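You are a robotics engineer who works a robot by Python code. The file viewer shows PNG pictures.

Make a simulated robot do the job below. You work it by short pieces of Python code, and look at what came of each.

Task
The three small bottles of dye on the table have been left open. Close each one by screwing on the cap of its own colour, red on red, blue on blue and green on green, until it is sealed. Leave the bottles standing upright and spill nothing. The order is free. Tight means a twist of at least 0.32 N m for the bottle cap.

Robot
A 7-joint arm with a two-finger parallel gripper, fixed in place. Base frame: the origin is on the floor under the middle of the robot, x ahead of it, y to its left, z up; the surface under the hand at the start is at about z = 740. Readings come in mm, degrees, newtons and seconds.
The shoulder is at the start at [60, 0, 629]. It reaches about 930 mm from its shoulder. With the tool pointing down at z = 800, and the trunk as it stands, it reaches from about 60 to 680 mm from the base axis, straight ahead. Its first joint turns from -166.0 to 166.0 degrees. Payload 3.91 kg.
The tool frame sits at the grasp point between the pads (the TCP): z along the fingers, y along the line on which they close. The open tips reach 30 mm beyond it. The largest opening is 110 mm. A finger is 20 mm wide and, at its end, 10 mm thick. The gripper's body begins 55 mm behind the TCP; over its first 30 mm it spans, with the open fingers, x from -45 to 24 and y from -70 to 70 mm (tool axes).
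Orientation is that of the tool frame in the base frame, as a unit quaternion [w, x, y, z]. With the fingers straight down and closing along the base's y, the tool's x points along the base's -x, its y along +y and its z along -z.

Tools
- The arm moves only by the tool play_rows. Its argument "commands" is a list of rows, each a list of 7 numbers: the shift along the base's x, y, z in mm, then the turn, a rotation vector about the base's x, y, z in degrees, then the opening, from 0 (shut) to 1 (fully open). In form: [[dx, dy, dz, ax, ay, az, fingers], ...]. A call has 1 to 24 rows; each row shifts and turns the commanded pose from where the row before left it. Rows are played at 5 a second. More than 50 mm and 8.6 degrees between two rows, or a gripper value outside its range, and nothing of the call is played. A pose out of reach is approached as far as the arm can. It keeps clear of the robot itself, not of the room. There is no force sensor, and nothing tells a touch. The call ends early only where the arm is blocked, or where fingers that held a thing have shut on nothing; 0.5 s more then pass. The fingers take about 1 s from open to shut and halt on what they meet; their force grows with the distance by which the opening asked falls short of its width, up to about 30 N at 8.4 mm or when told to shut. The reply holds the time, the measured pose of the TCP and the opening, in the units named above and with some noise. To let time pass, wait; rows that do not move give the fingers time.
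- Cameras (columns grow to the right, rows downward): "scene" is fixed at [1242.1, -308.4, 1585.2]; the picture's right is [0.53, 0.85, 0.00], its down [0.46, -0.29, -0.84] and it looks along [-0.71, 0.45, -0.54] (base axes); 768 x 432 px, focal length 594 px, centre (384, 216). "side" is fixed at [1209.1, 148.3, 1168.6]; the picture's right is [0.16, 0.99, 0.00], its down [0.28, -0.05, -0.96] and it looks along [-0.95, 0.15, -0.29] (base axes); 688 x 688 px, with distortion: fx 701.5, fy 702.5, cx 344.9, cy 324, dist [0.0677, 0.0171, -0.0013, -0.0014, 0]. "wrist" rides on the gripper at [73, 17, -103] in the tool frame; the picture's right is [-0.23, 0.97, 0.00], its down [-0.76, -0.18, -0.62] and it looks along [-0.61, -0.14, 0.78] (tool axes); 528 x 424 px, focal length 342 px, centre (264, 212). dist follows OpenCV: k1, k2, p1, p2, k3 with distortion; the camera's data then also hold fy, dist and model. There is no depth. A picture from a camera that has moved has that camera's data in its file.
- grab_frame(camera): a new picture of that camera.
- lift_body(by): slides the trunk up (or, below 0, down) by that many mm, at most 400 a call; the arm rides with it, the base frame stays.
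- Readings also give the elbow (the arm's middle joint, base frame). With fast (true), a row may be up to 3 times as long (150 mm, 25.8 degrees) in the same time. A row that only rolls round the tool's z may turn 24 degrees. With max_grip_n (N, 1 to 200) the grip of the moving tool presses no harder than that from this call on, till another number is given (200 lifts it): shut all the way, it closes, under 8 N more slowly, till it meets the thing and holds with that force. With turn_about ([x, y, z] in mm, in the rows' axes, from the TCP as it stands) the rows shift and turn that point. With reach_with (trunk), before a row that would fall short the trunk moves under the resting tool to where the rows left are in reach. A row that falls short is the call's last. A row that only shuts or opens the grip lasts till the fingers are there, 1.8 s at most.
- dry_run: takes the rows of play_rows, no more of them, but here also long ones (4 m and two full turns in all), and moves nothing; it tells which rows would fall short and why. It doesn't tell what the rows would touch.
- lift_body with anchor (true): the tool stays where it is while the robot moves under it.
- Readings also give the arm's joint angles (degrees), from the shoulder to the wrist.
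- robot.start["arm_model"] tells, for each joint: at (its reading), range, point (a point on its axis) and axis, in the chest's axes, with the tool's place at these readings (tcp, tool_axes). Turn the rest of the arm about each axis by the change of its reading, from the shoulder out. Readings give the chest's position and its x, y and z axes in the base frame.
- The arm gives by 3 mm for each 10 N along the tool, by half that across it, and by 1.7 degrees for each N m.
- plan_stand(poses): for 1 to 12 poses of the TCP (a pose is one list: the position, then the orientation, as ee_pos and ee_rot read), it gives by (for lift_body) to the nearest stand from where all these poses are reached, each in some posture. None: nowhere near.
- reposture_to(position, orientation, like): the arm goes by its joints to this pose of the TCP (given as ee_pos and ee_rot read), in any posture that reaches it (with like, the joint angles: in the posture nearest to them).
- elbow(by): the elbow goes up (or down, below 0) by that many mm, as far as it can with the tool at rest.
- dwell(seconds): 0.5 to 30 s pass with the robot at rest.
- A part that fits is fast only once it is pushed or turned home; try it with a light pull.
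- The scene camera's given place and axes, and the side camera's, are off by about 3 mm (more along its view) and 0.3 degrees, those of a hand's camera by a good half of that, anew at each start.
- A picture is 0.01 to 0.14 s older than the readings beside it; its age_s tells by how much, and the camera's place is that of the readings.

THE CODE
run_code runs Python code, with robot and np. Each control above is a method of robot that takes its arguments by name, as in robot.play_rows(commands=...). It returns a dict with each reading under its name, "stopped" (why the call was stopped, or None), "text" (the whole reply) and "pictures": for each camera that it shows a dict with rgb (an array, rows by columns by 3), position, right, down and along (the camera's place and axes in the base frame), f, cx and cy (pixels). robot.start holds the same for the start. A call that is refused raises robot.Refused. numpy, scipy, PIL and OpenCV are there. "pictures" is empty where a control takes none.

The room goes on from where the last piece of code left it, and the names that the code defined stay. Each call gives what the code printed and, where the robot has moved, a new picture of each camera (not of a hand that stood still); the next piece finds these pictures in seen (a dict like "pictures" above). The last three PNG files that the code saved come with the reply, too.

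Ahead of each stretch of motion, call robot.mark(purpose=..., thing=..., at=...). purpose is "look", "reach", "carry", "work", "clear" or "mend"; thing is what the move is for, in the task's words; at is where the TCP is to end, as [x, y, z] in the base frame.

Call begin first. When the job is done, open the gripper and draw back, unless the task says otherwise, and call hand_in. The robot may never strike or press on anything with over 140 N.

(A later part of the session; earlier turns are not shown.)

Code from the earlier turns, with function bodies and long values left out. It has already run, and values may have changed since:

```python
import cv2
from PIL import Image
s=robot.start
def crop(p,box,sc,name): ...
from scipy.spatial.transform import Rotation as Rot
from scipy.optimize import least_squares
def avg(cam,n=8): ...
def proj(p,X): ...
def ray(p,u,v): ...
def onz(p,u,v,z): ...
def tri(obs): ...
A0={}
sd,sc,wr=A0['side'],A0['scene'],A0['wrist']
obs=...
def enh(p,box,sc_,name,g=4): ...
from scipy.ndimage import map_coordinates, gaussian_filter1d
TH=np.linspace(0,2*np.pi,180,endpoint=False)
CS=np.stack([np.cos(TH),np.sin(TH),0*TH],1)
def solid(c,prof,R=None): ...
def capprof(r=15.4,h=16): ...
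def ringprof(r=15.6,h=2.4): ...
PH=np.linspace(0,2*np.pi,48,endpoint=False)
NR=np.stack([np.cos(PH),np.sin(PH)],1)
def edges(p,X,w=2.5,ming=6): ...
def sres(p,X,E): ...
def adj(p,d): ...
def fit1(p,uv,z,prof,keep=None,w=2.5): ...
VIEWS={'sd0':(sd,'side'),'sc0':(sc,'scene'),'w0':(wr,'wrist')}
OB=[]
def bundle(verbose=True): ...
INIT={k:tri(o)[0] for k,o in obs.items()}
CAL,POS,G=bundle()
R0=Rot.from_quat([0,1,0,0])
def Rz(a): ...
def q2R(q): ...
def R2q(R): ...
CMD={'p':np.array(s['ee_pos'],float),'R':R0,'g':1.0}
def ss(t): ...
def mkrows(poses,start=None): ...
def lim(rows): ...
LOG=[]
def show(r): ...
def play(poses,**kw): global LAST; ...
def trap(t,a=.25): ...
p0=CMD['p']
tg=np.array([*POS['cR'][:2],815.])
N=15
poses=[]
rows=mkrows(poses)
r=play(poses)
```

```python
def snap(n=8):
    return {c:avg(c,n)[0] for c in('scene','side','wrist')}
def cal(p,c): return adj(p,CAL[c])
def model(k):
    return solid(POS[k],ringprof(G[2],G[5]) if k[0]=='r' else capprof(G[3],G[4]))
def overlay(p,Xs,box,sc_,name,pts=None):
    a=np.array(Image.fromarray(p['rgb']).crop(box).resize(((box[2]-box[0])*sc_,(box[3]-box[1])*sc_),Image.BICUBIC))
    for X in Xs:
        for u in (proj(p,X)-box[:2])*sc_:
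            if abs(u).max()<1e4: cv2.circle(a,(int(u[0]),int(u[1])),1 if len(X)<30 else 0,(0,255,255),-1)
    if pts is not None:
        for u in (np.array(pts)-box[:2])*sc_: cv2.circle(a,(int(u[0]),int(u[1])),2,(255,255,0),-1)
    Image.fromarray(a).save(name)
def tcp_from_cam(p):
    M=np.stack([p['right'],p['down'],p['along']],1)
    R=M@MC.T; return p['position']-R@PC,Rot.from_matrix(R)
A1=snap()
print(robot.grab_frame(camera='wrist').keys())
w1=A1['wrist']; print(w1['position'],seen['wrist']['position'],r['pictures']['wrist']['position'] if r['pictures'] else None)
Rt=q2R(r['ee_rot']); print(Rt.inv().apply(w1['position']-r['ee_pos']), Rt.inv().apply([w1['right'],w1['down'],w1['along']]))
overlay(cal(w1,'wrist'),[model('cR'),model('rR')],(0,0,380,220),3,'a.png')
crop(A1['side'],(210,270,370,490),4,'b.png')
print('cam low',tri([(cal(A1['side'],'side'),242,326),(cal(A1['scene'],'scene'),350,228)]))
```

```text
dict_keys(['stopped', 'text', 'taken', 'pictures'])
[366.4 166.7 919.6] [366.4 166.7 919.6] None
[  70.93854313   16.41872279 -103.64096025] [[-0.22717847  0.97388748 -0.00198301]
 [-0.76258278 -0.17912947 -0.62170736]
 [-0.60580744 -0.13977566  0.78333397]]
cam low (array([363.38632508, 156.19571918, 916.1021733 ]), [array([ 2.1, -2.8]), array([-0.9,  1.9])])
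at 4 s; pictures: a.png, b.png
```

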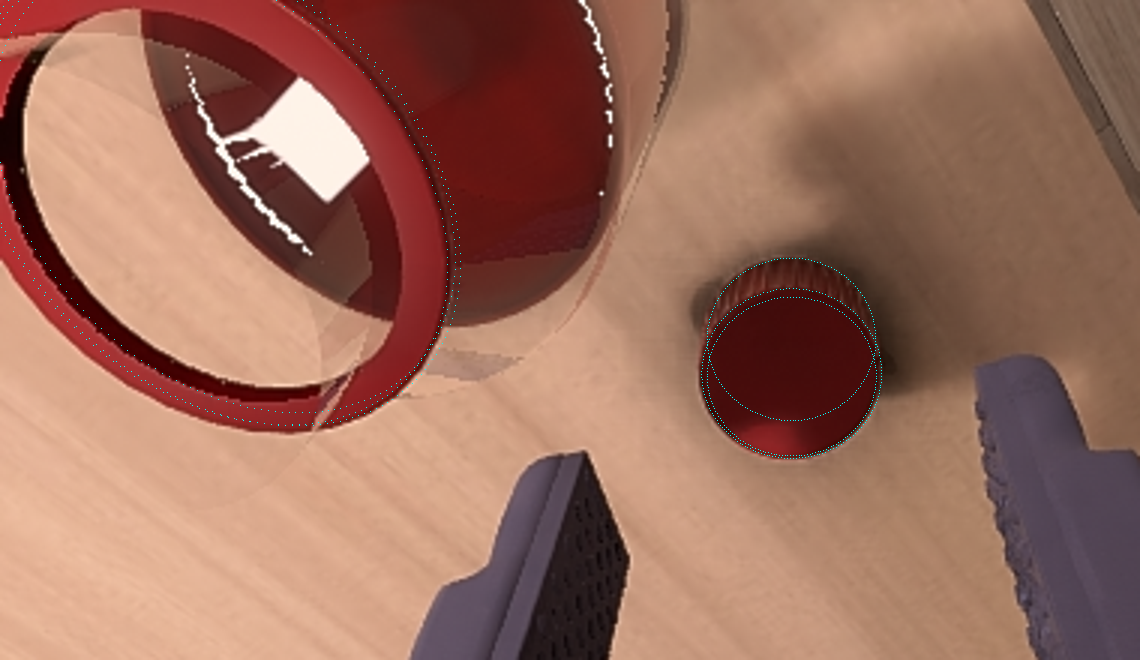

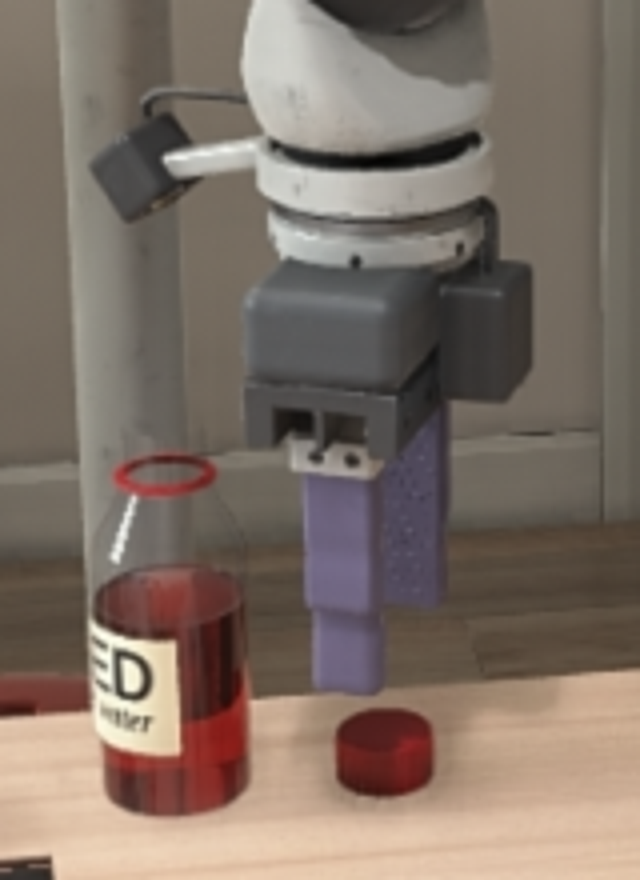

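```python
AM=s['arm_model']; AX=np.array(AM['axis']); AX/=np.linalg.norm(AX,axis=1)[:,None]; PT=np.array(AM['point']); Q0=np.array(AM['at']); QR=np.array(AM['range'])
CHP=np.array(s['chest position']); CHR=np.array(s['chest axes']).T
def fk(q,chp=CHP,chr_=CHR,allp=False):
    R=np.eye(3);t=np.zeros(3);ps=[]
    for i in range(7):
        ps.append(chp+chr_@(R@PT[i]+t))
        Ri=Rot.from_rotvec(AX[i]*np.radians(q[i]-Q0[i])).as_matrix()
        t=t+R@(PT[i]-Ri@PT[i]); R=R@Ri
    p=chp+chr_@(R@np.array(AM['tcp'])+t); Rt=Rot.from_matrix(chr_@R@np.array(AM['tool_axes']).T)
    return (p,Rt,ps) if allp else (p,Rt)
def fkr(r): return fk(r['joint angles'],np.array(r['chest position']),np.array(r['chest axes']).T)
MC=R0.inv().apply([wr['right'],wr['down'],wr['along']]).T; PC=np.array([73.,17,-103])
print('cam offset direction check',MC[:,0], 75*np.array([MC[1,0],-MC[0,0]]))
for rr,w,Rc in((s,wr,R0),(r,w1,CMD['R'])):
    p,R=fkr(rr); pc,Rk=tcp_from_cam(w)
    print('ee',rr['ee_pos'],'fk',p.round(1),(R*Rc.inv()).as_rotvec(degrees=True).round(2),'cam',pc.round(1),(Rk*Rc.inv()).as_rotvec(degrees=True).round(3))
def addview(vn,p,c,keys,w=3,keep=None):
    VIEWS[vn]=(p,c); q=cal(p,c); allp=[]
    for k in keys:
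        uv=proj(q,POS[k])[0]
        cc,E,rr=fit1(q,uv,POS[k][2],ringprof(G[2],G[5]) if k[0]=='r' else capprof(G[3],G[4]),w=w,keep=keep)
        print(vn,k,cc.round(2),len(E),rr.x[2].round(2),rr.fun.std().round(2)); OB.append((k,vn,E)); allp+=[e[2] for e in E]
    return allp
pts=addview('w1',w1,'wrist',['cR'])+addview('w1',w1,'wrist',['rR'],w=7)
CAL,POS,G=bundle()
overlay(cal(w1,'wrist'),[model('cR'),model('rR')],(0,0,380,220),3,'a.png',pts)
enh(w1,(0,0,200,200),5,'b.png',10)
```

```text
cam offset direction check [-2.271e-01  9.738e-01  1.000e-04] [73.035  17.0325]
ee [365.6, 181.6, 973.8] fk [365.6 179.6 974.1] [0.11 0.02 0.05] cam [366.2 182.  972.7] [0. 0. 0.]
ee [409.7, 224.6, 815.6] fk [409.5 222.8 816.8] [ 0.04  0.33 -0.1 ] cam [410.8 226.2 816.1] [-0.123  0.522 -0.087]
w1 cR [409.83 225.62 756.96] 48 0.14 0.39
w1 rR [409.84 160.83 846.53] 27 -0.03 0.42
side [-0.8   0.26  3.46 -0.08 -0.07  0.11] [1.78 1.65 2.16 0.09 0.12 0.06]
scene [ 0.98 -0.7  -0.6  -0.08 -0.26  0.24] [2.25 2.23 3.06 0.11 0.1  0.11]
wrist [ 1.52 -0.71  0.76 -0.21 -0.19 -0.1 ] [0.62 1.04 1.25 0.1  0.11 0.1 ]
zring,zcap,rr,rc,hc,hr,bias [ 8.4699e+02  7.5763e+02  1.5340e+01  1.5070e+01  1.5670e+01  1.9300e+00
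 -9.0000e-02 -9.0000e-02  6.0000e-02] [1.57 1.68 0.11 0.12 0.23 0.18 0.09 0.06 0.12]
cB [409.28 384.51 757.63] [0.58 0.8 ]
cG [419.79  66.62 757.63] [0.69 0.65]
cR [409.55 225.63 757.63] [0.51 0.58]
rB [589.95 370.2  846.99] [0.92 0.84]
rG [544.48 532.42 846.99] [1.07 1.16]
rR [408.83 161.08 846.99] [0.52 0.55]
view noise [[ 0.04  0.08 -0.05  0.02  0.01 -0.01]
 [ 0.01 -0.1   0.06 -0.03 -0.02  0.01]]
at 4 s; pictures: a.png, b.png
```

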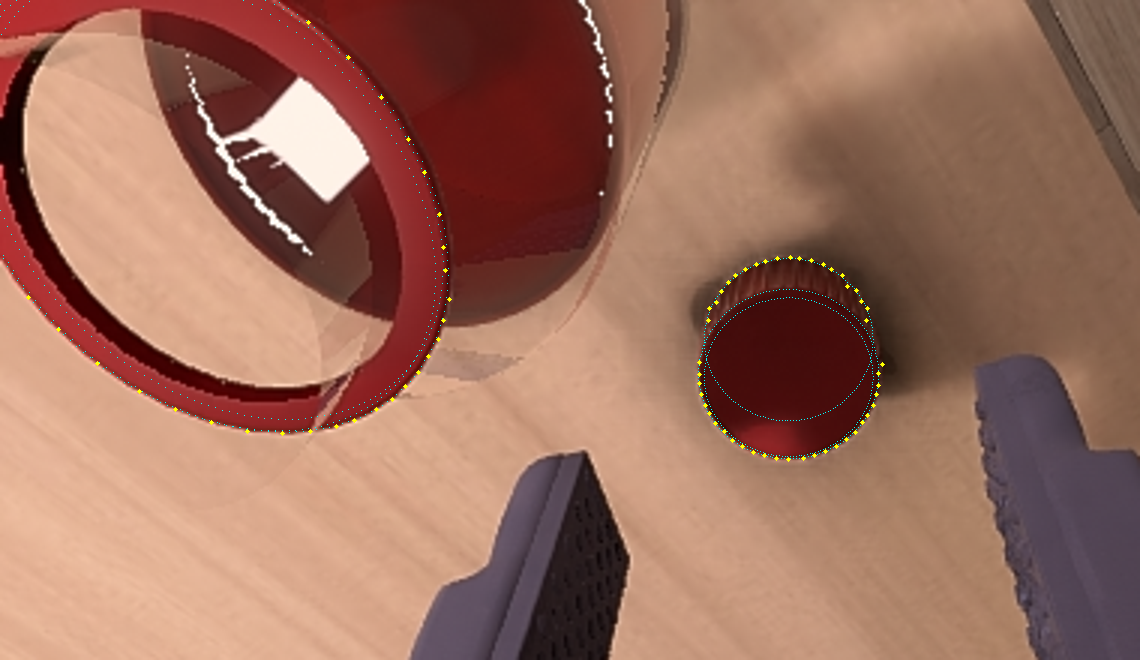

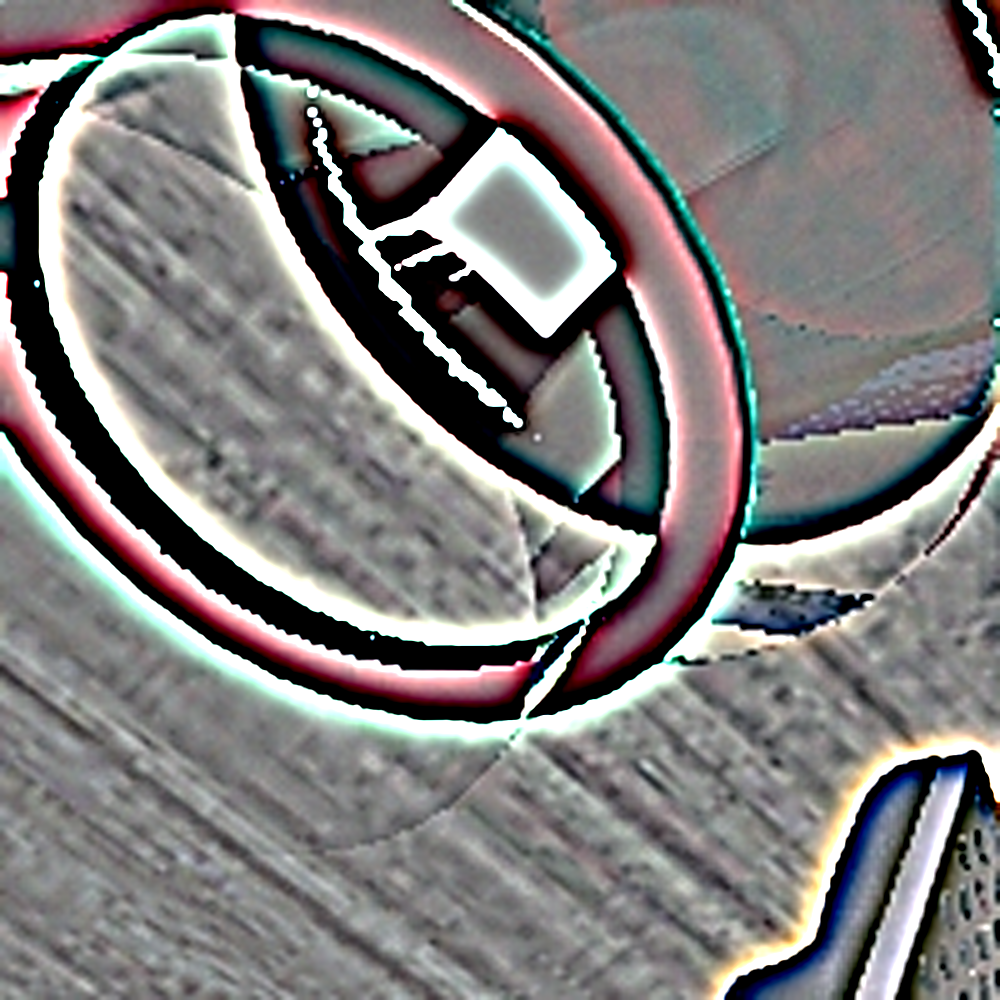

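```python
def toolcam(p,d=None):
    q=dict(p); q['position']=PC.copy(); q['right'],q['down'],q['along']=MC.T
    return adj(q,CAL['wrist'] if d is None else d)
def fingers(w):
    out=[]
    for sg in(-1,1):
        for y in (w/2,w/2+10):
            out+= [[x,sg*y,30] for x in np.linspace(-10,10,41)]+[[x,sg*y,z] for x in(-10,10) for z in np.linspace(5,30,51)]
    return np.array(out)
ims=[]
for p,w,boxes in((wr,109.9,[(100,150,170,220),(380,90,450,160)]),(w1,54.1,[(155,140,225,210),(305,105,375,175)])):
    row=[]
    for b in boxes:
        q=toolcam(p); q['rgb']=(255*(p['rgbf']/255)**.6).astype(np.uint8)
        overlay(q,[fingers(w)],b,8,'/tmp/t.png'); row.append(np.array(Image.open('/tmp/t.png')))
    ims.append(np.hstack(row))
Image.fromarray(np.vstack(ims)).save('a.png')
# neck top
q=cal(w1,'wrist'); a=w1['rgbf']; q['rgb']=np.clip(128+(a-cv2.GaussianBlur(a,(0,0),5))*6,0,255).astype(np.uint8)
overlay(q,[solid(POS['rR'],[(12.3,1),(12.3,12),(12.3,15)])],(0,0,200,220),4,'b.png')
q=cal(sd,'side'); a=sd['rgbf']; q['rgb']=np.clip(128+(a-cv2.GaussianBlur(a,(0,0),5))*6,0,255).astype(np.uint8)
overlay(q,[solid(POS['rG'],[(15.3,0),(12.3,14)])],(570,385,625,435),16,'c.png')
```

```text
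at 4 s; pictures: a.png, b.png, c.png
```

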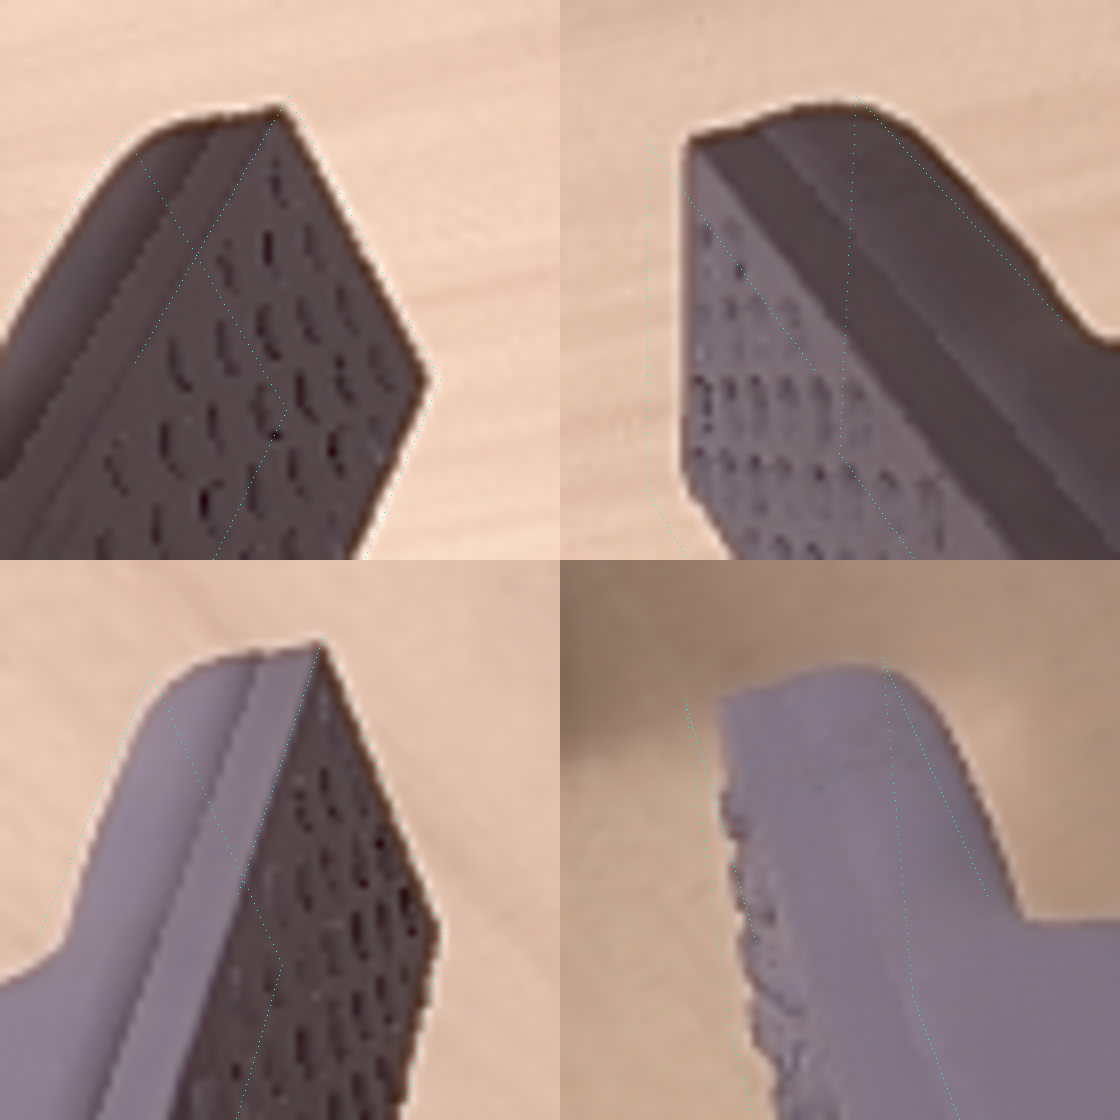

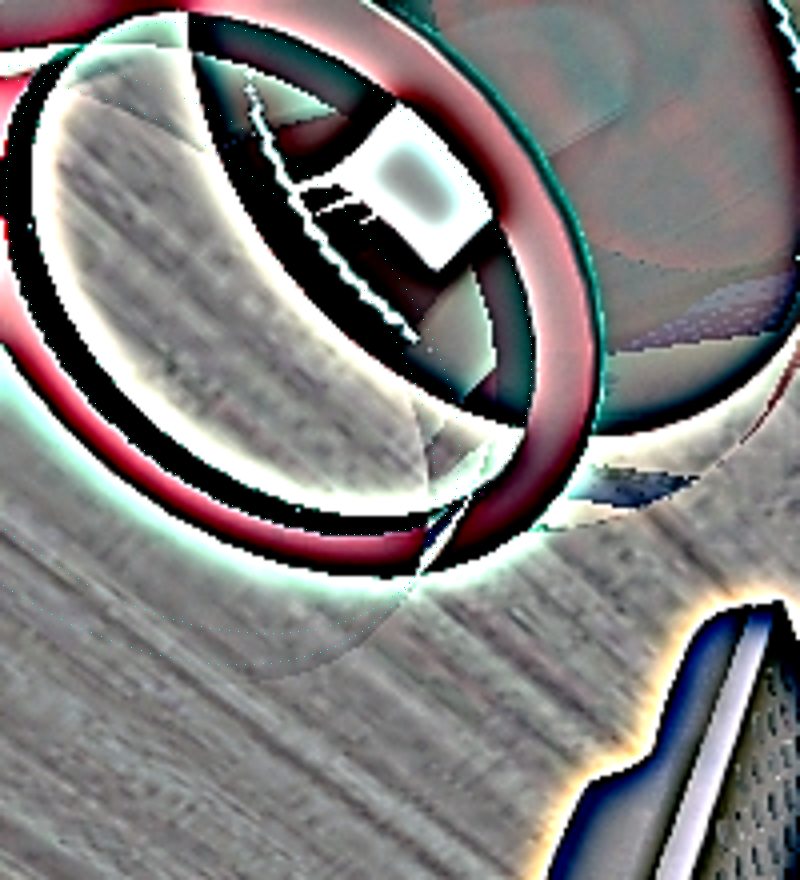

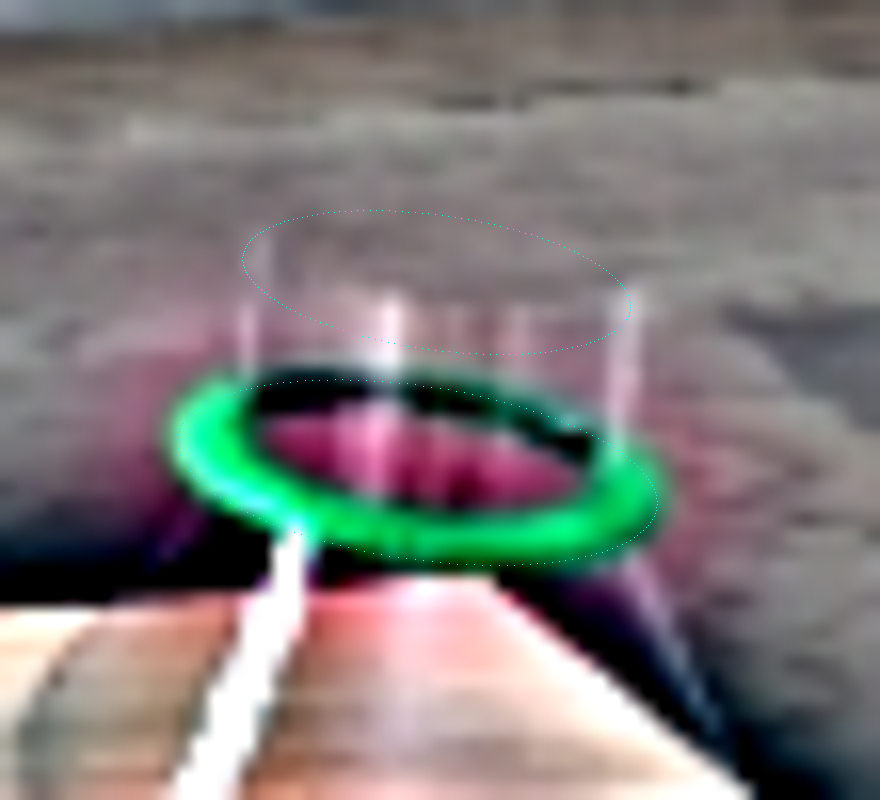

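```python
FT=[(109.9,-1,1,135.4,163.25),(109.9,-1,-1,153.75,197.6),(109.9,1,1,395.75,107.4),(109.9,1,-1,395.75,151.25),(54.1,-1,1,195.25,150.1),(54.1,-1,-1,210,186.25),(54.1,1,1,324.9,122.1)]
HELD=[]  # (name, edges, view): cap in the hand, tool frame
def bundle(verbose=True):
    global VN
    names=sorted({o[0] for o in OB}); wv=[v for v in VIEWS if VIEWS[v][1]=='wrist']
    x0=np.concatenate([np.zeros(18),[847,756.5,15.6,15.4,16,2.4,0,0,0],np.concatenate([INIT[n][:2] for n in names]),np.zeros(6*len(wv)),[1,1,10]])
    ci={'side':0,'scene':1,'wrist':2}; o0=27+2*len(names)
    def cam(x,vn):
        p,c=VIEWS[vn]; d=x[6*ci[c]:6*ci[c]+6].copy()
        if c=='wrist': i=wv.index(vn); d+=x[o0+6*i:o0+6*i+6]
        return adj(p,d)
    def ft(x):
        q=toolcam(wr,x[12:18])
        return np.concatenate([proj(q,[sx*x[-1],sy*(w/2+(x[-3] if w>100 else x[-2])),30])[0]-[u,v] for w,sy,sx,u,v in FT])
    def f(x):
        res=[x[:6]/[3,3,5,.3,.3,.3],x[6:12]/[3,3,5,.3,.3,.3],x[12:18]/[1.8,1.8,2.5,.18,.18,.18],x[24:27]/.3,[(x[19]-x[22]-740)/3,(x[-1]-10)/.3],(x[o0:-3].reshape(-1,6)/[.6,.6,.6,.12,.12,.12]).ravel(),ft(x)/.5]
        cams={vn:cam(x,vn) for vn in VIEWS}
        for k,vn,E in OB:
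            i=names.index(k); xy=x[27+2*i:29+2*i]
            X=solid([*xy,x[18]],ringprof(x[20],x[23])) if k[0]=='r' else solid([*xy,x[19]],capprof(x[21],x[22]))
            e=(sres(cams[vn],X,E)+x[24+ci[VIEWS[vn][1]]])
            res.append(np.sign(e)*np.sqrt(2*(np.sqrt(1+(e/.25)**2)-1))*.25/.45)
        return np.concatenate(res)
    r=least_squares(f,x0); x=r.x; sg=np.sqrt(np.diag(np.linalg.inv(r.jac.T@r.jac)))
    CAL={c:x[6*i:6*i+6] for c,i in ci.items()}
    POS={n:np.array([*x[27+2*i:29+2*i],x[18] if n[0]=='r' else x[19]]) for i,n in enumerate(names)}
    VN={v:x[o0+6*i:o0+6*i+6] for i,v in enumerate(wv)}
    if verbose:
        for c,i in ci.items(): print(c,CAL[c].round(2),sg[6*i:6*i+6].round(2))
        print('zring,zcap,rr,rc,hc,hr,bias',x[18:27].round(2),sg[18:27].round(2))
        for i,n in enumerate(names): print(n,POS[n].round(2),sg[27+2*i:29+2*i].round(2))
        for v in wv:
            pc,Rk=tcp_from_cam(adj(VIEWS[v][0],VN[v])); print(v,VN[v].round(2),'tcp',pc.round(2),'z axis',np.degrees(Rk.apply([0,0,1])[:2]).round(2))
        print('fingers',x[-3:].round(2),ft(x).round(1))
    return CAL,POS,x[18:27]
np.set_printoptions(suppress=True,linewidth=170)
CAL,POS,G=bundle()
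```

```text
side [-0.95  0.39  1.77 -0.09 -0.07  0.06] [1.76 1.52 2.56 0.09 0.12 0.06]
scene [ 0.55 -0.24 -1.96 -0.08 -0.25  0.16] [2.24 2.23 3.49 0.11 0.1  0.11]
wrist [ 0.63 -0.75  0.89 -0.21 -0.13 -0.13] [0.32 0.38 1.19 0.12 0.11 0.08]
zring,zcap,rr,rc,hc,hr,bias [846.63 757.2   15.38  15.1   15.69   1.92  -0.09  -0.09   0.06] [1.17 1.31 0.12 0.12 0.24 0.18 0.09 0.06 0.13]
cB [409.55 384.58 757.2 ] [0.79 0.89]
cG [420.61  66.17 757.2 ] [0.84 0.67]
cR [410.15 225.38 757.2 ] [0.73 0.59]
rB [590.27 370.31 846.63] [1.03 0.9 ]
rG [544.47 532.97 846.63] [1.15 1.35]
rR [409.39 160.63 846.63] [0.7  0.52]
w0 [ 0.16  0.4   0.09 -0.    0.07 -0.03] tcp [366.62 182.22 972.88] z axis [0.01 0.03]
w1 [ 0.28 -0.36  0.02 -0.1  -0.09  0.02] tcp [410.65 226.17 815.94] z axis [-0.42 -0.08]
fingers [1.18 0.93 9.85] [-0.2 -0.4  0.2  0.1  0.2 -0.  -0.2 -0.6 -0.  -0.  -0.   0.6 -0.1  0.4]
at 4 s; pictures: none, as the robot has not moved
```

```python
def seg(p1,R1,g1,n,start=None,f=ss):
    p0,R0_,g0=(CMD['p'],CMD['R'],CMD['g']) if start is None else start
    rv=(R1*R0_.inv()).as_rotvec(); p1=np.array(p1,float)
    return [(p0+(p1-p0)*f(i/n),Rot.from_rotvec(rv*f(i/n))*R0_,g0+(g1-g0)*f(i/n)) for i in range(1,n+1)]
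TILT=Rot.from_rotvec([0.05,-0.35,0],degrees=True)
pg=np.array([409.1,225.2,773.1]); Rg=TILT*Rz(66)*R0
robot.mark(purpose='reach',thing='red cap',at=pg.tolist())
poses=seg(pg,Rg,0.40,5); poses+=[(pg,Rg,0.40),(pg,Rg,0.0)]
r=play(poses)
A2=snap(); w2=A2['wrist']; print(tcp_from_cam(w2)[0],fkr(r)[0])
overlay(cal(w2,'wrist'),[model('cR')],(170,80,370,250),5,'a.png')
crop(A2['side'],(220,350,360,490),6,'b.png')
```

```text
t 5.9 pos [409.0, 223.4, 774.7] err [-0.1 -1.8  1.6] rot err [0.11 0.32 0.08] grip 29.2 q [11.6, 6.1, 48.1, 95.2, -4.5, 80.6, -28.9] chest [1.5, 0.8, 628.2] stopped None
[409.79493059 225.66290199 774.42711644] [409.32227963 221.77014451 774.68548995]
at 6 s; pictures: scene, wrist, side, a.png, b.png
```

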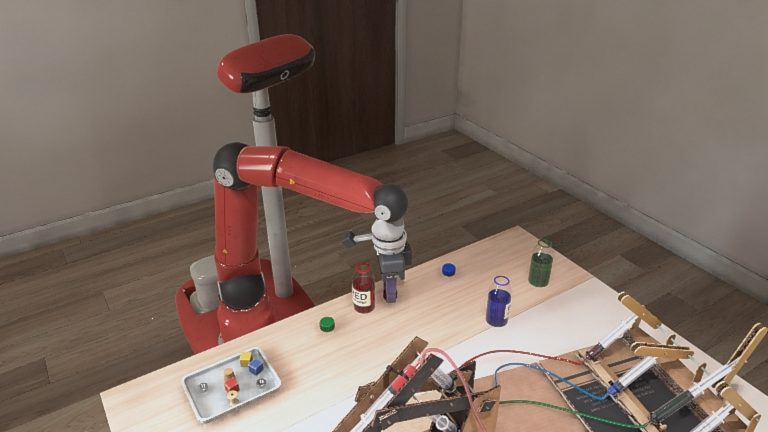

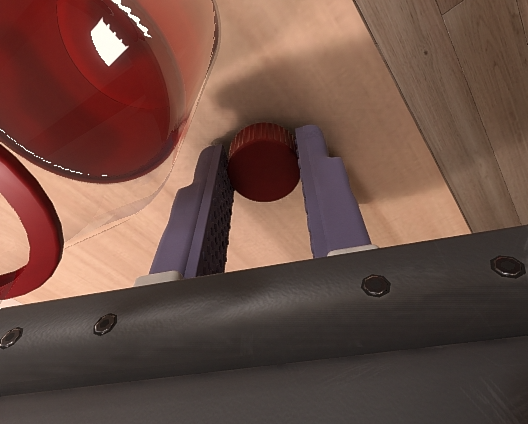

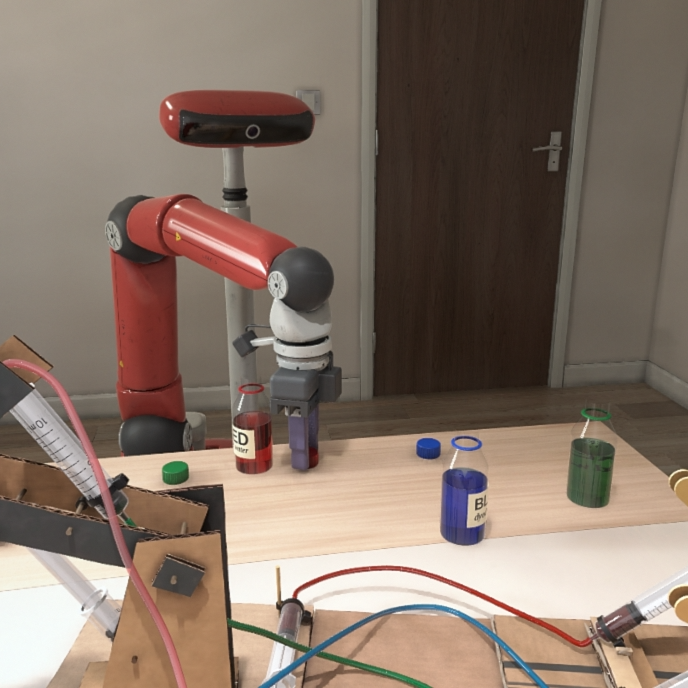

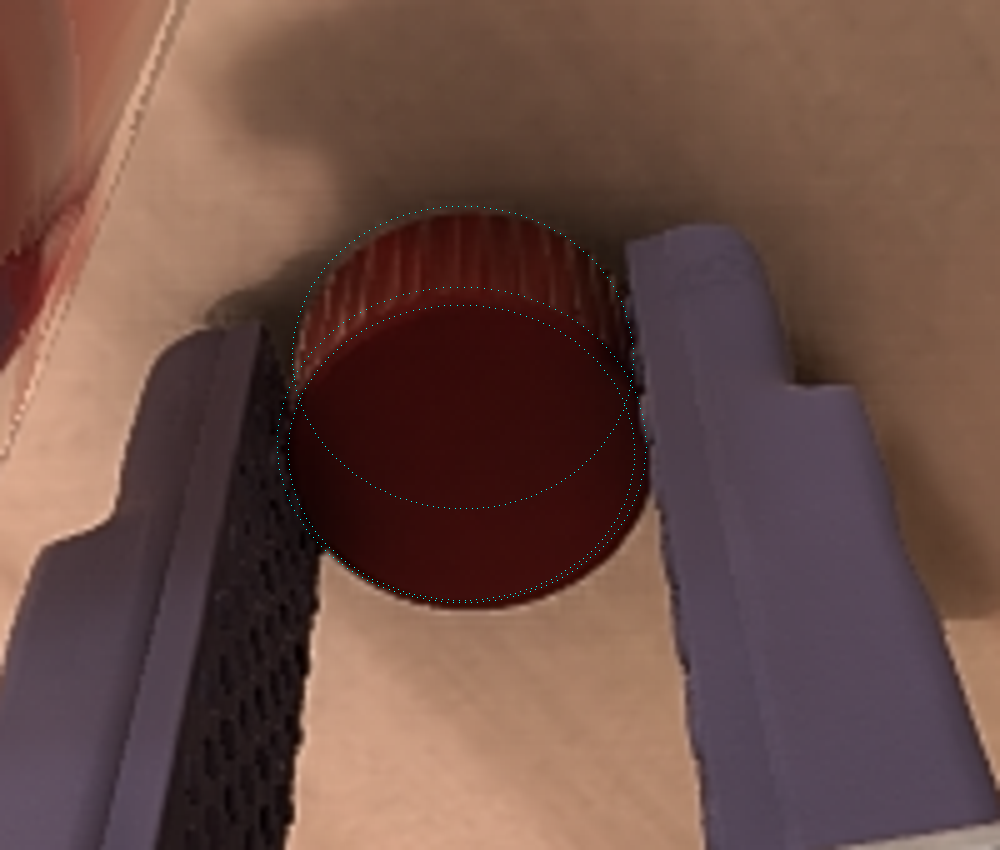

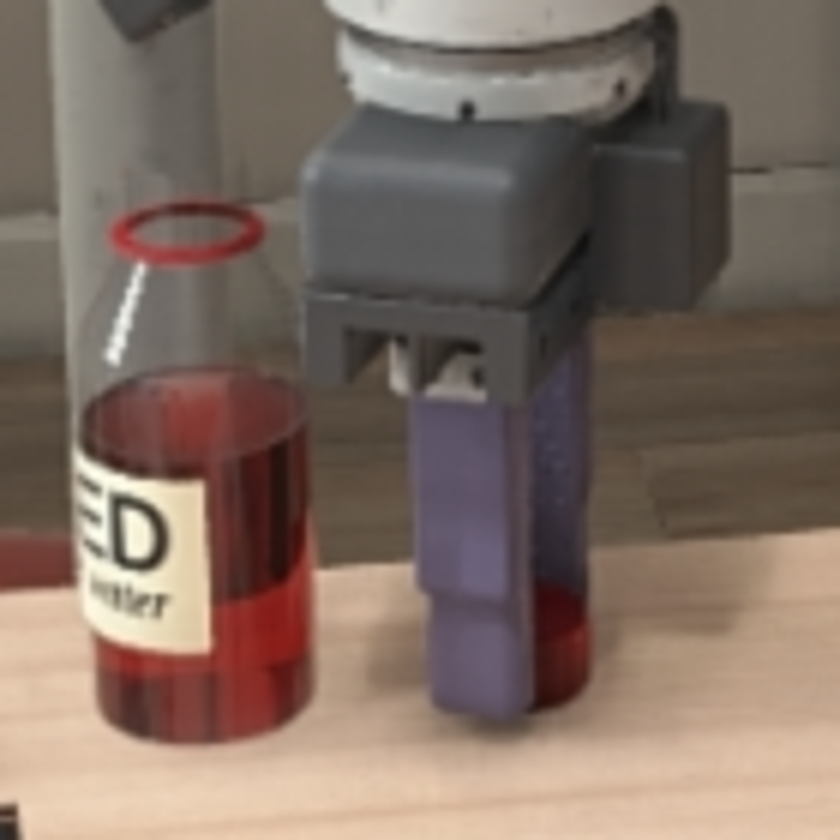

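```python
p0=CMD['p'].copy(); tg=np.array([POS['rR'][0]-0.9,POS['rR'][1]-0.3,905.])
N=23; poses=[]
for i in range(1,N+1):
    z=p0[2]+(914-p0[2])*trap(i/12,.2)+(tg[2]-914)*ss((i-16)/7)
    h=ss((i-9)/12); a=trap((i-5)/18,.12)
    poses.append((np.array([*(p0[:2]+(tg-p0)[:2]*h),z]),TILT*Rz(66+129*a)*R0,0))
rows=mkrows(poses); print(lim(rows)); print(np.array([p for p,_,_ in poses]).round(0).tolist())
d=robot.dry_run(commands=rows)['text']; print(d)
if d.startswith('every'):
    robot.mark(purpose='carry',thing='red cap',at=[float(tg[0]),float(tg[1]),885.])
    r=play(poses); print(r['text'])
    A3=snap(); w3=A3['wrist']; print(tcp_from_cam(w3)[0],fkr(r)[0])
    overlay(cal(w3,'wrist'),[model('rR')],(170,50,370,220),5,'a.png')
    crop(A3['side'],(200,310,310,420),8,'b.png')
```

```text
(np.float64(14.7), np.float64(8.1), 23)
[[409.0, 225.0, 776.0], [409.0, 225.0, 785.0], [409.0, 225.0, 800.0], [409.0, 225.0, 814.0], [409.0, 225.0, 829.0], [409.0, 225.0, 844.0], [409.0, 225.0, 858.0], [409.0, 225.0, 873.0], [409.0, 225.0, 888.0], [409.0, 224.0, 902.0], [409.0, 220.0, 911.0], [409.0, 215.0, 914.0], [409.0, 208.0, 914.0], [409.0, 201.0, 914.0], [409.0, 193.0, 914.0], [409.0, 185.0, 914.0], [409.0, 177.0, 914.0], [409.0, 170.0, 912.0], [409.0, 165.0, 910.0], [408.0, 162.0, 909.0], [408.0, 160.0, 907.0], [408.0, 160.0, 905.0], [408.0, 160.0, 905.0]]
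every row is in reach
t 10.8 pos [408.6, 157.8, 905.7] err [ 0.1 -2.5  0.7] rot err [-0.    0.01 -0.18] grip 29.2 q [32.8, 3.7, 61.4, 76.0, -3.4, 101.9, -167.0] chest [1.4, 0.6, 628.2] stopped None
time_s: 10.8
ee_pos: [408.6, 157.8, 905.7]
ee_rot: [0.0, 0.992, 0.129, 0.003]
grip_width: 29.2
joint angles: [32.8, 3.7, 61.4, 76.0, -3.4, 101.9, -167.0]
elbow: [112.6, 6.2, 1001.0]
joints allow a turn about the tool's z of: [340.0, -40.0]
trunk travel left (down, up): [-184.0, 6.0]
chest position: [1.4, 0.6, 628.2]
chest axes: [[1.0, 0.0, -0.0012], [0.0, 1.0, -0.0017], [0.0012, 0.0017, 1.0]]
[407.59718445 159.48028298 905.0627344 ] [408.26336867 156.78590758 906.01995443]
at 11 s; pictures: scene, wrist, side, a.png, b.png
```

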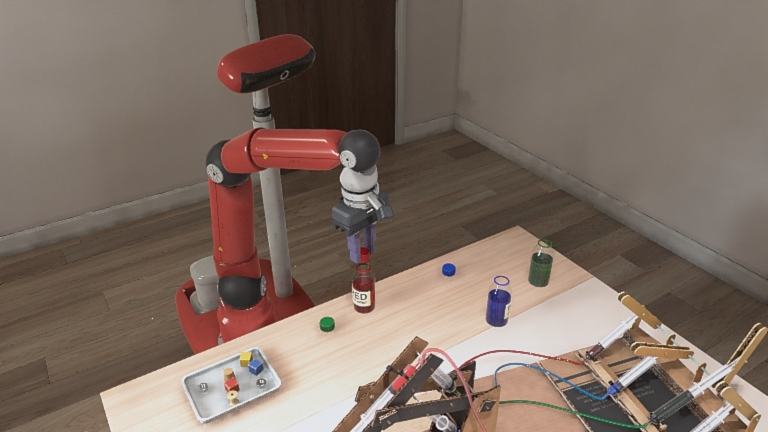

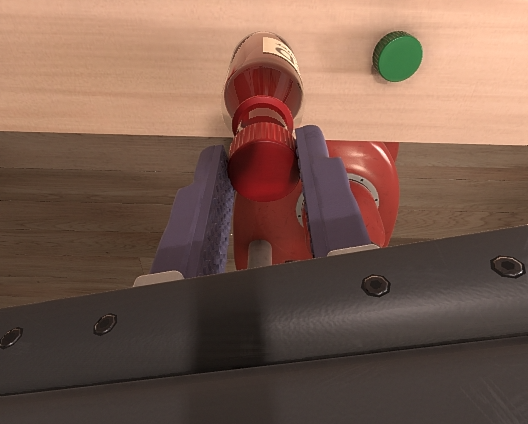

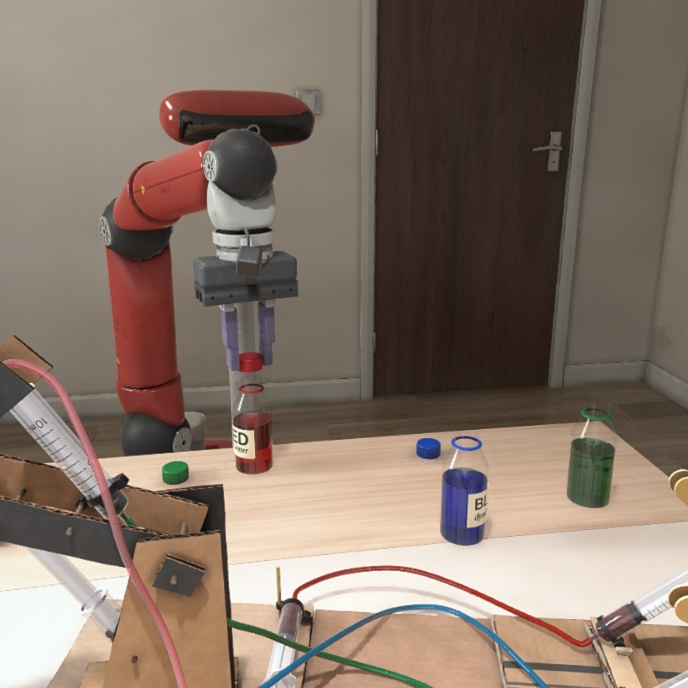

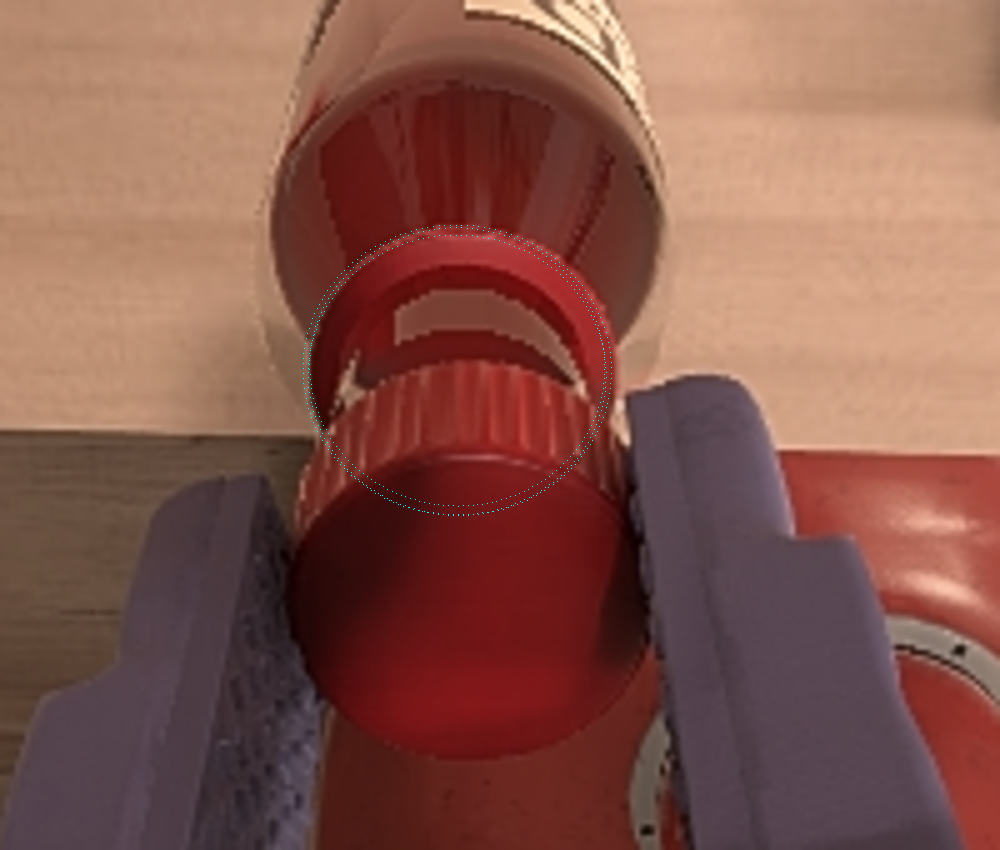

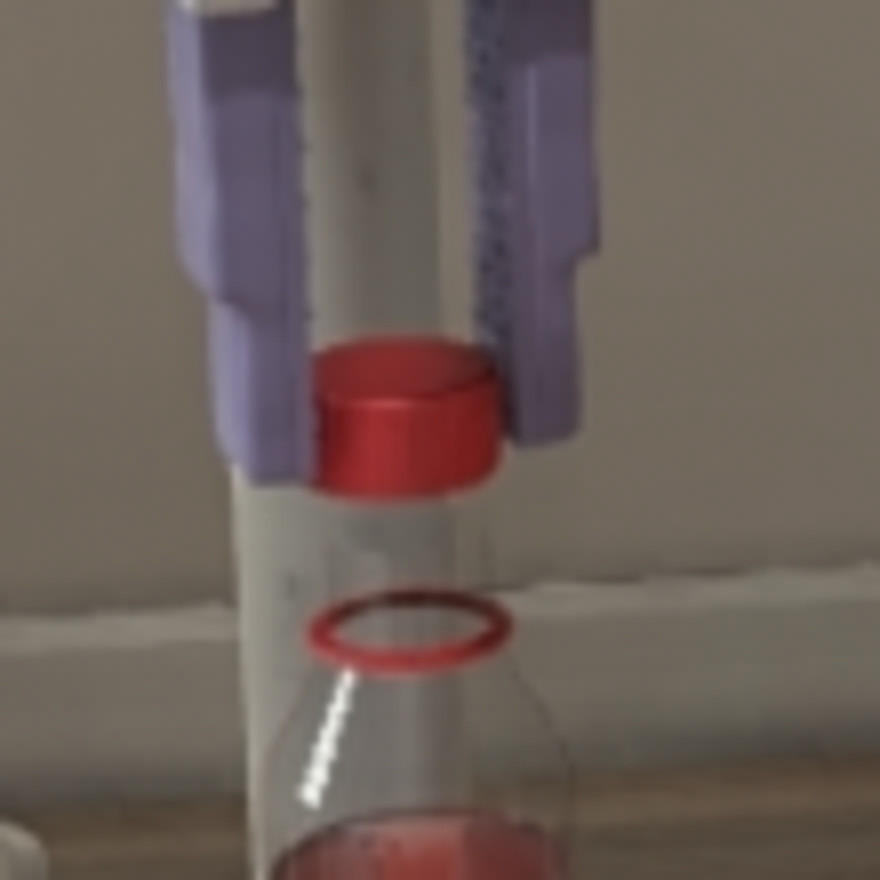

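```python
up=lambda e: NR[e[0]][1]<0.15
pts=addview('w3',w3,'wrist',['cG'])+addview('w3',w3,'wrist',['rR'],w=2.5,keep=up)
CAL,POS,G=bundle()
def fit3(cams,c0,prof,R=None,w=2.5):
    c=np.array(c0,float)
    for it in range(3):
        Es=[[e for e in edges(p,solid(c,prof,R),w if it==0 else 1.3,ming=4) if k is None or k(e)] for p,k in cams]
        rr=least_squares(lambda x:np.concatenate([sres(p,solid(x,prof,R),E) for (p,k),E in zip(cams,Es) if E]),c,loss='cauchy',f_scale=.3); c=rr.x
    return c,Es,rr
def panel(cams,Xs,cen,name,Es=None,half=(60,30,20),size=480):
    ims=[]
    for i,(p,h) in enumerate(zip(cams,half)):
        u=proj(p,cen)[0].round().astype(int); b=(u[0]-h,u[1]-h,u[0]+h,u[1]+h)
        overlay(p,Xs,b,size//(2*h),'/tmp/t.png',[e[2] for e in Es[i]] if Es and Es[i] else None); ims.append(np.array(Image.open('/tmp/t.png').resize((size,size))))
    Image.fromarray(np.hstack(ims)).save(name)
cw=adj(w3,CAL['wrist']+VN['w3']); cs=cal(A3['side'],'side'); cc=cal(A3['scene'],'scene')
pc,Rk=tcp_from_cam(adj(w3,VN['w3']))
tb=lambda e: abs(NR[e[0]][1])>0.45
c,Es,rr=fit3([(cw,tb),(cs,lambda e:NR[e[0]][0]>-.3),(cc,lambda e:NR[e[0]][1]>.3 and NR[e[0]][0]>-.3)],pc+Rk.apply([0,0,17]),capprof(G[3],G[4]))
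print('cap top',c.round(2),rr.fun.std().round(2),'in tool',Rk.inv().apply(c-pc).round(2),'ring',POS['rR'].round(2))
panel([cw,cs,cc],[solid(c,capprof(G[3],G[4])),model('rR')],c-[0,0,18],'a.png',Es)
print('rot err',(Rk*CMD['R'].inv()).as_rotvec(degrees=True), (tcp_from_cam(w2)[1]*Rg.inv()).as_rotvec(degrees=True))
```

```text
w3 cG [420.2  65.8 757.2] 48 0.07 0.15
w3 rR [409.55 160.01 846.63] 25 -0.26 0.31
side [-1.36  0.52  1.51 -0.08 -0.06  0.06] [1.7  1.41 2.41 0.09 0.11 0.05]
scene [ 0.38 -0.04 -2.49 -0.08 -0.25  0.17] [2.22 2.18 3.4  0.1  0.1  0.1 ]
wrist [ 0.54 -0.57  0.63 -0.16 -0.1  -0.13] [0.27 0.3  0.84 0.09 0.09 0.07]
zring,zcap,rr,rc,hc,hr,bias [846.55 757.03  15.4   15.16  15.67   1.98  -0.11  -0.1    0.02] [0.77 0.9  0.1  0.1  0.22 0.18 0.08 0.05 0.12]
cB [409.36 384.52 757.03] [0.6  0.77]
cG [420.39  65.93 757.03] [0.53 0.56]
cR [409.95 225.21 757.03] [0.47 0.47]
rB [590.26 370.14 846.55] [0.92 0.79]
rG [544.44 532.89 846.55] [1.05 1.21]
rR [409.32 160.4  846.55] [0.42 0.41]
w0 [ 0.04  0.46  0.3   0.01  0.03 -0.03] tcp [366.73 182.   972.73] z axis [-0.01  0.01]
w1 [ 0.31 -0.64  0.03 -0.11 -0.08  0.04] tcp [410.49 226.03 815.77] z axis [-0.43 -0.06]
w3 [-0.34  0.2  -0.25  0.01 -0.01 -0.03] tcp [407.61 159.84 905.36] z axis [ 0.35 -0.04]
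fingers [1.28 0.98 9.87] [-0.2 -0.4  0.2  0.1  0.2 -0.  -0.2 -0.6  0.  -0.  -0.   0.6 -0.   0.4]
cap top [407.54 159.46 888.64] 0.36 in tool [-0.26  0.31 16.73] ring [409.32 160.4  846.55]
rot err [-0.09192457 -0.00011933 -0.03976373] [ 0.00753212  0.26123377 -0.01552212]
at 11 s; pictures: t.png, a.png
```

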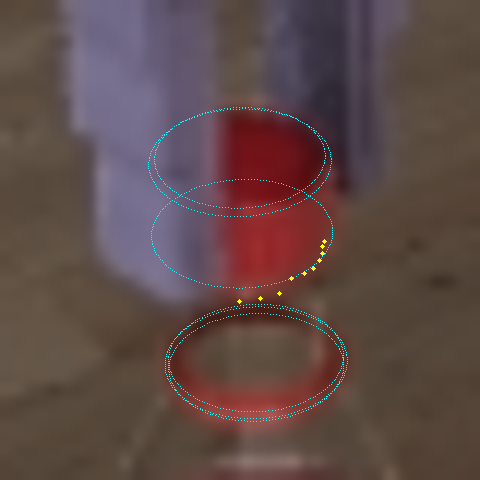

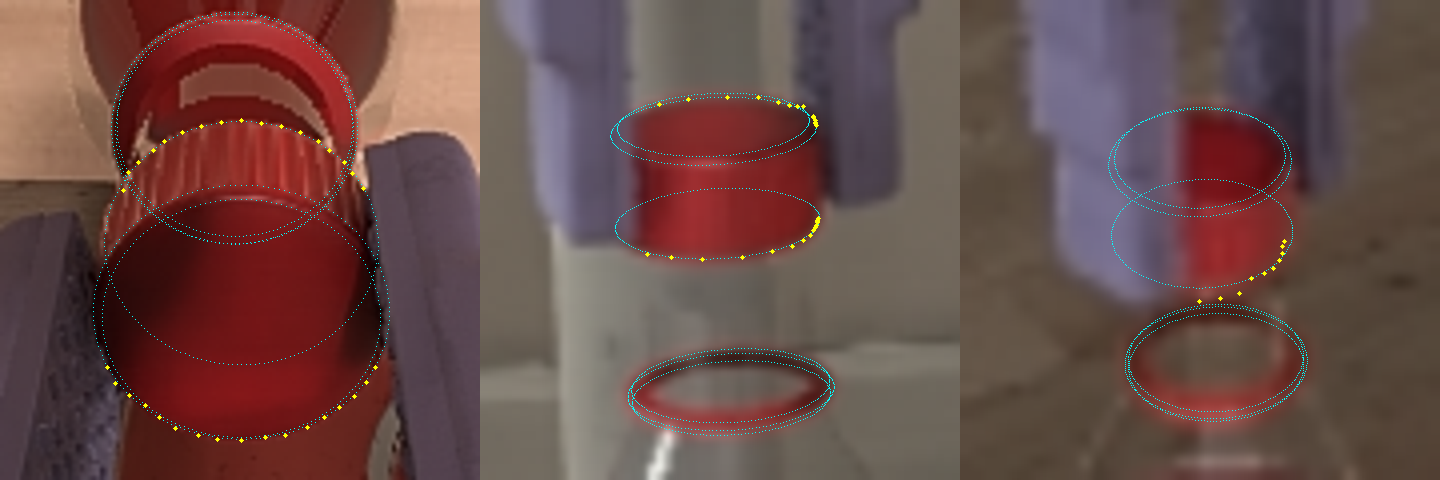

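```python
import os
def overlay_arr(p,Xs,box,sc_,pts=None):
    a=np.array(Image.fromarray(p['rgb']).crop(box).resize(((box[2]-box[0])*sc_,(box[3]-box[1])*sc_),Image.BICUBIC))
    for X in Xs:
        for u in (proj(p,X)-box[:2])*sc_:
            if abs(u).max()<1e4: cv2.circle(a,(int(u[0]),int(u[1])),1 if len(X)<30 else 0,(0,255,255),-1)
    if pts is not None:
        for u in (np.array(pts)-box[:2])*sc_: cv2.circle(a,(int(u[0]),int(u[1])),2,(255,255,0),-1)
    return a
def panel(cams,Xs,cen,name,Es=None,half=(60,30,20),size=480):
    ims=[]
    for i,(p,h) in enumerate(zip(cams,half)):
        u=proj(p,cen)[0].round().astype(int); b=(u[0]-h,u[1]-h,u[0]+h,u[1]+h)
        ims.append(cv2.resize(overlay_arr(p,Xs,b,size//(2*h),[e[2] for e in Es[i]] if Es and Es[i] else None),(size,size)))
    Image.fromarray(np.hstack(ims)).save(name)
p0=CMD['p'].copy(); xyR=p0[:2]+[1.8,0.85]; PSI=195.
poses=seg([*xyR,899],Rz(PSI)*R0,0,2,f=lambda t:t)
poses+=seg([*xyR,882],Rz(PSI)*R0,0,6,start=poses[-1],f=lambda t:np.sin(t*np.pi/2))
robot.mark(purpose='carry',thing='red cap',at=[*map(float,xyR),882.])
r=play(poses)
def capstate(ringk,name='a.png',dz=16.7):
    A=snap(6); cw,cs,cc=[cal(A[c],c) for c in('wrist','side','scene')]
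    pc,Rk=tcp_from_cam(A['wrist'])
    print('cam tcp',pc.round(2),'fk',fkr(LAST)[0].round(2),'cmd',CMD['p'].round(2),'rot err cam',(Rk*CMD['R'].inv()).as_rotvec(degrees=True).round(2),'fk',(fkr(LAST)[1]*CMD['R'].inv()).as_rotvec(degrees=True).round(2))
    c=pc+Rk.apply([0,0,dz]); print('cap top by tcp',c.round(2))
    panel([cw,cs,cc],[solid(c,capprof(G[3],G[4])),model(ringk)],c-[0,0,12],name)
    return A
A4=capstate('rR')
crop(A4['side'],(200,340,310,485),6,'b.png')
```

```text
t 12.5 pos [409.3, 160.1, 886.7] err [-1.  -1.1  4.7] rot err [-0.07 -0.36 -0.18] grip 29.2 q [33.5, 2.5, 60.7, 79.9, -2.4, 98.5, -168.1] chest [0.9, 0.3, 628.5] stopped None
cam tcp [408.12 160.65 888.07] fk [409.24 157.42 888.15] cmd [410.29 161.18 882.  ] rot err cam [ 0.02 -0.41 -0.14] fk [ 0.02 -0.44 -0.09]
cap top by tcp [408.23 160.65 871.37]
at 13 s; pictures: scene, wrist, side, a.png, b.png
```

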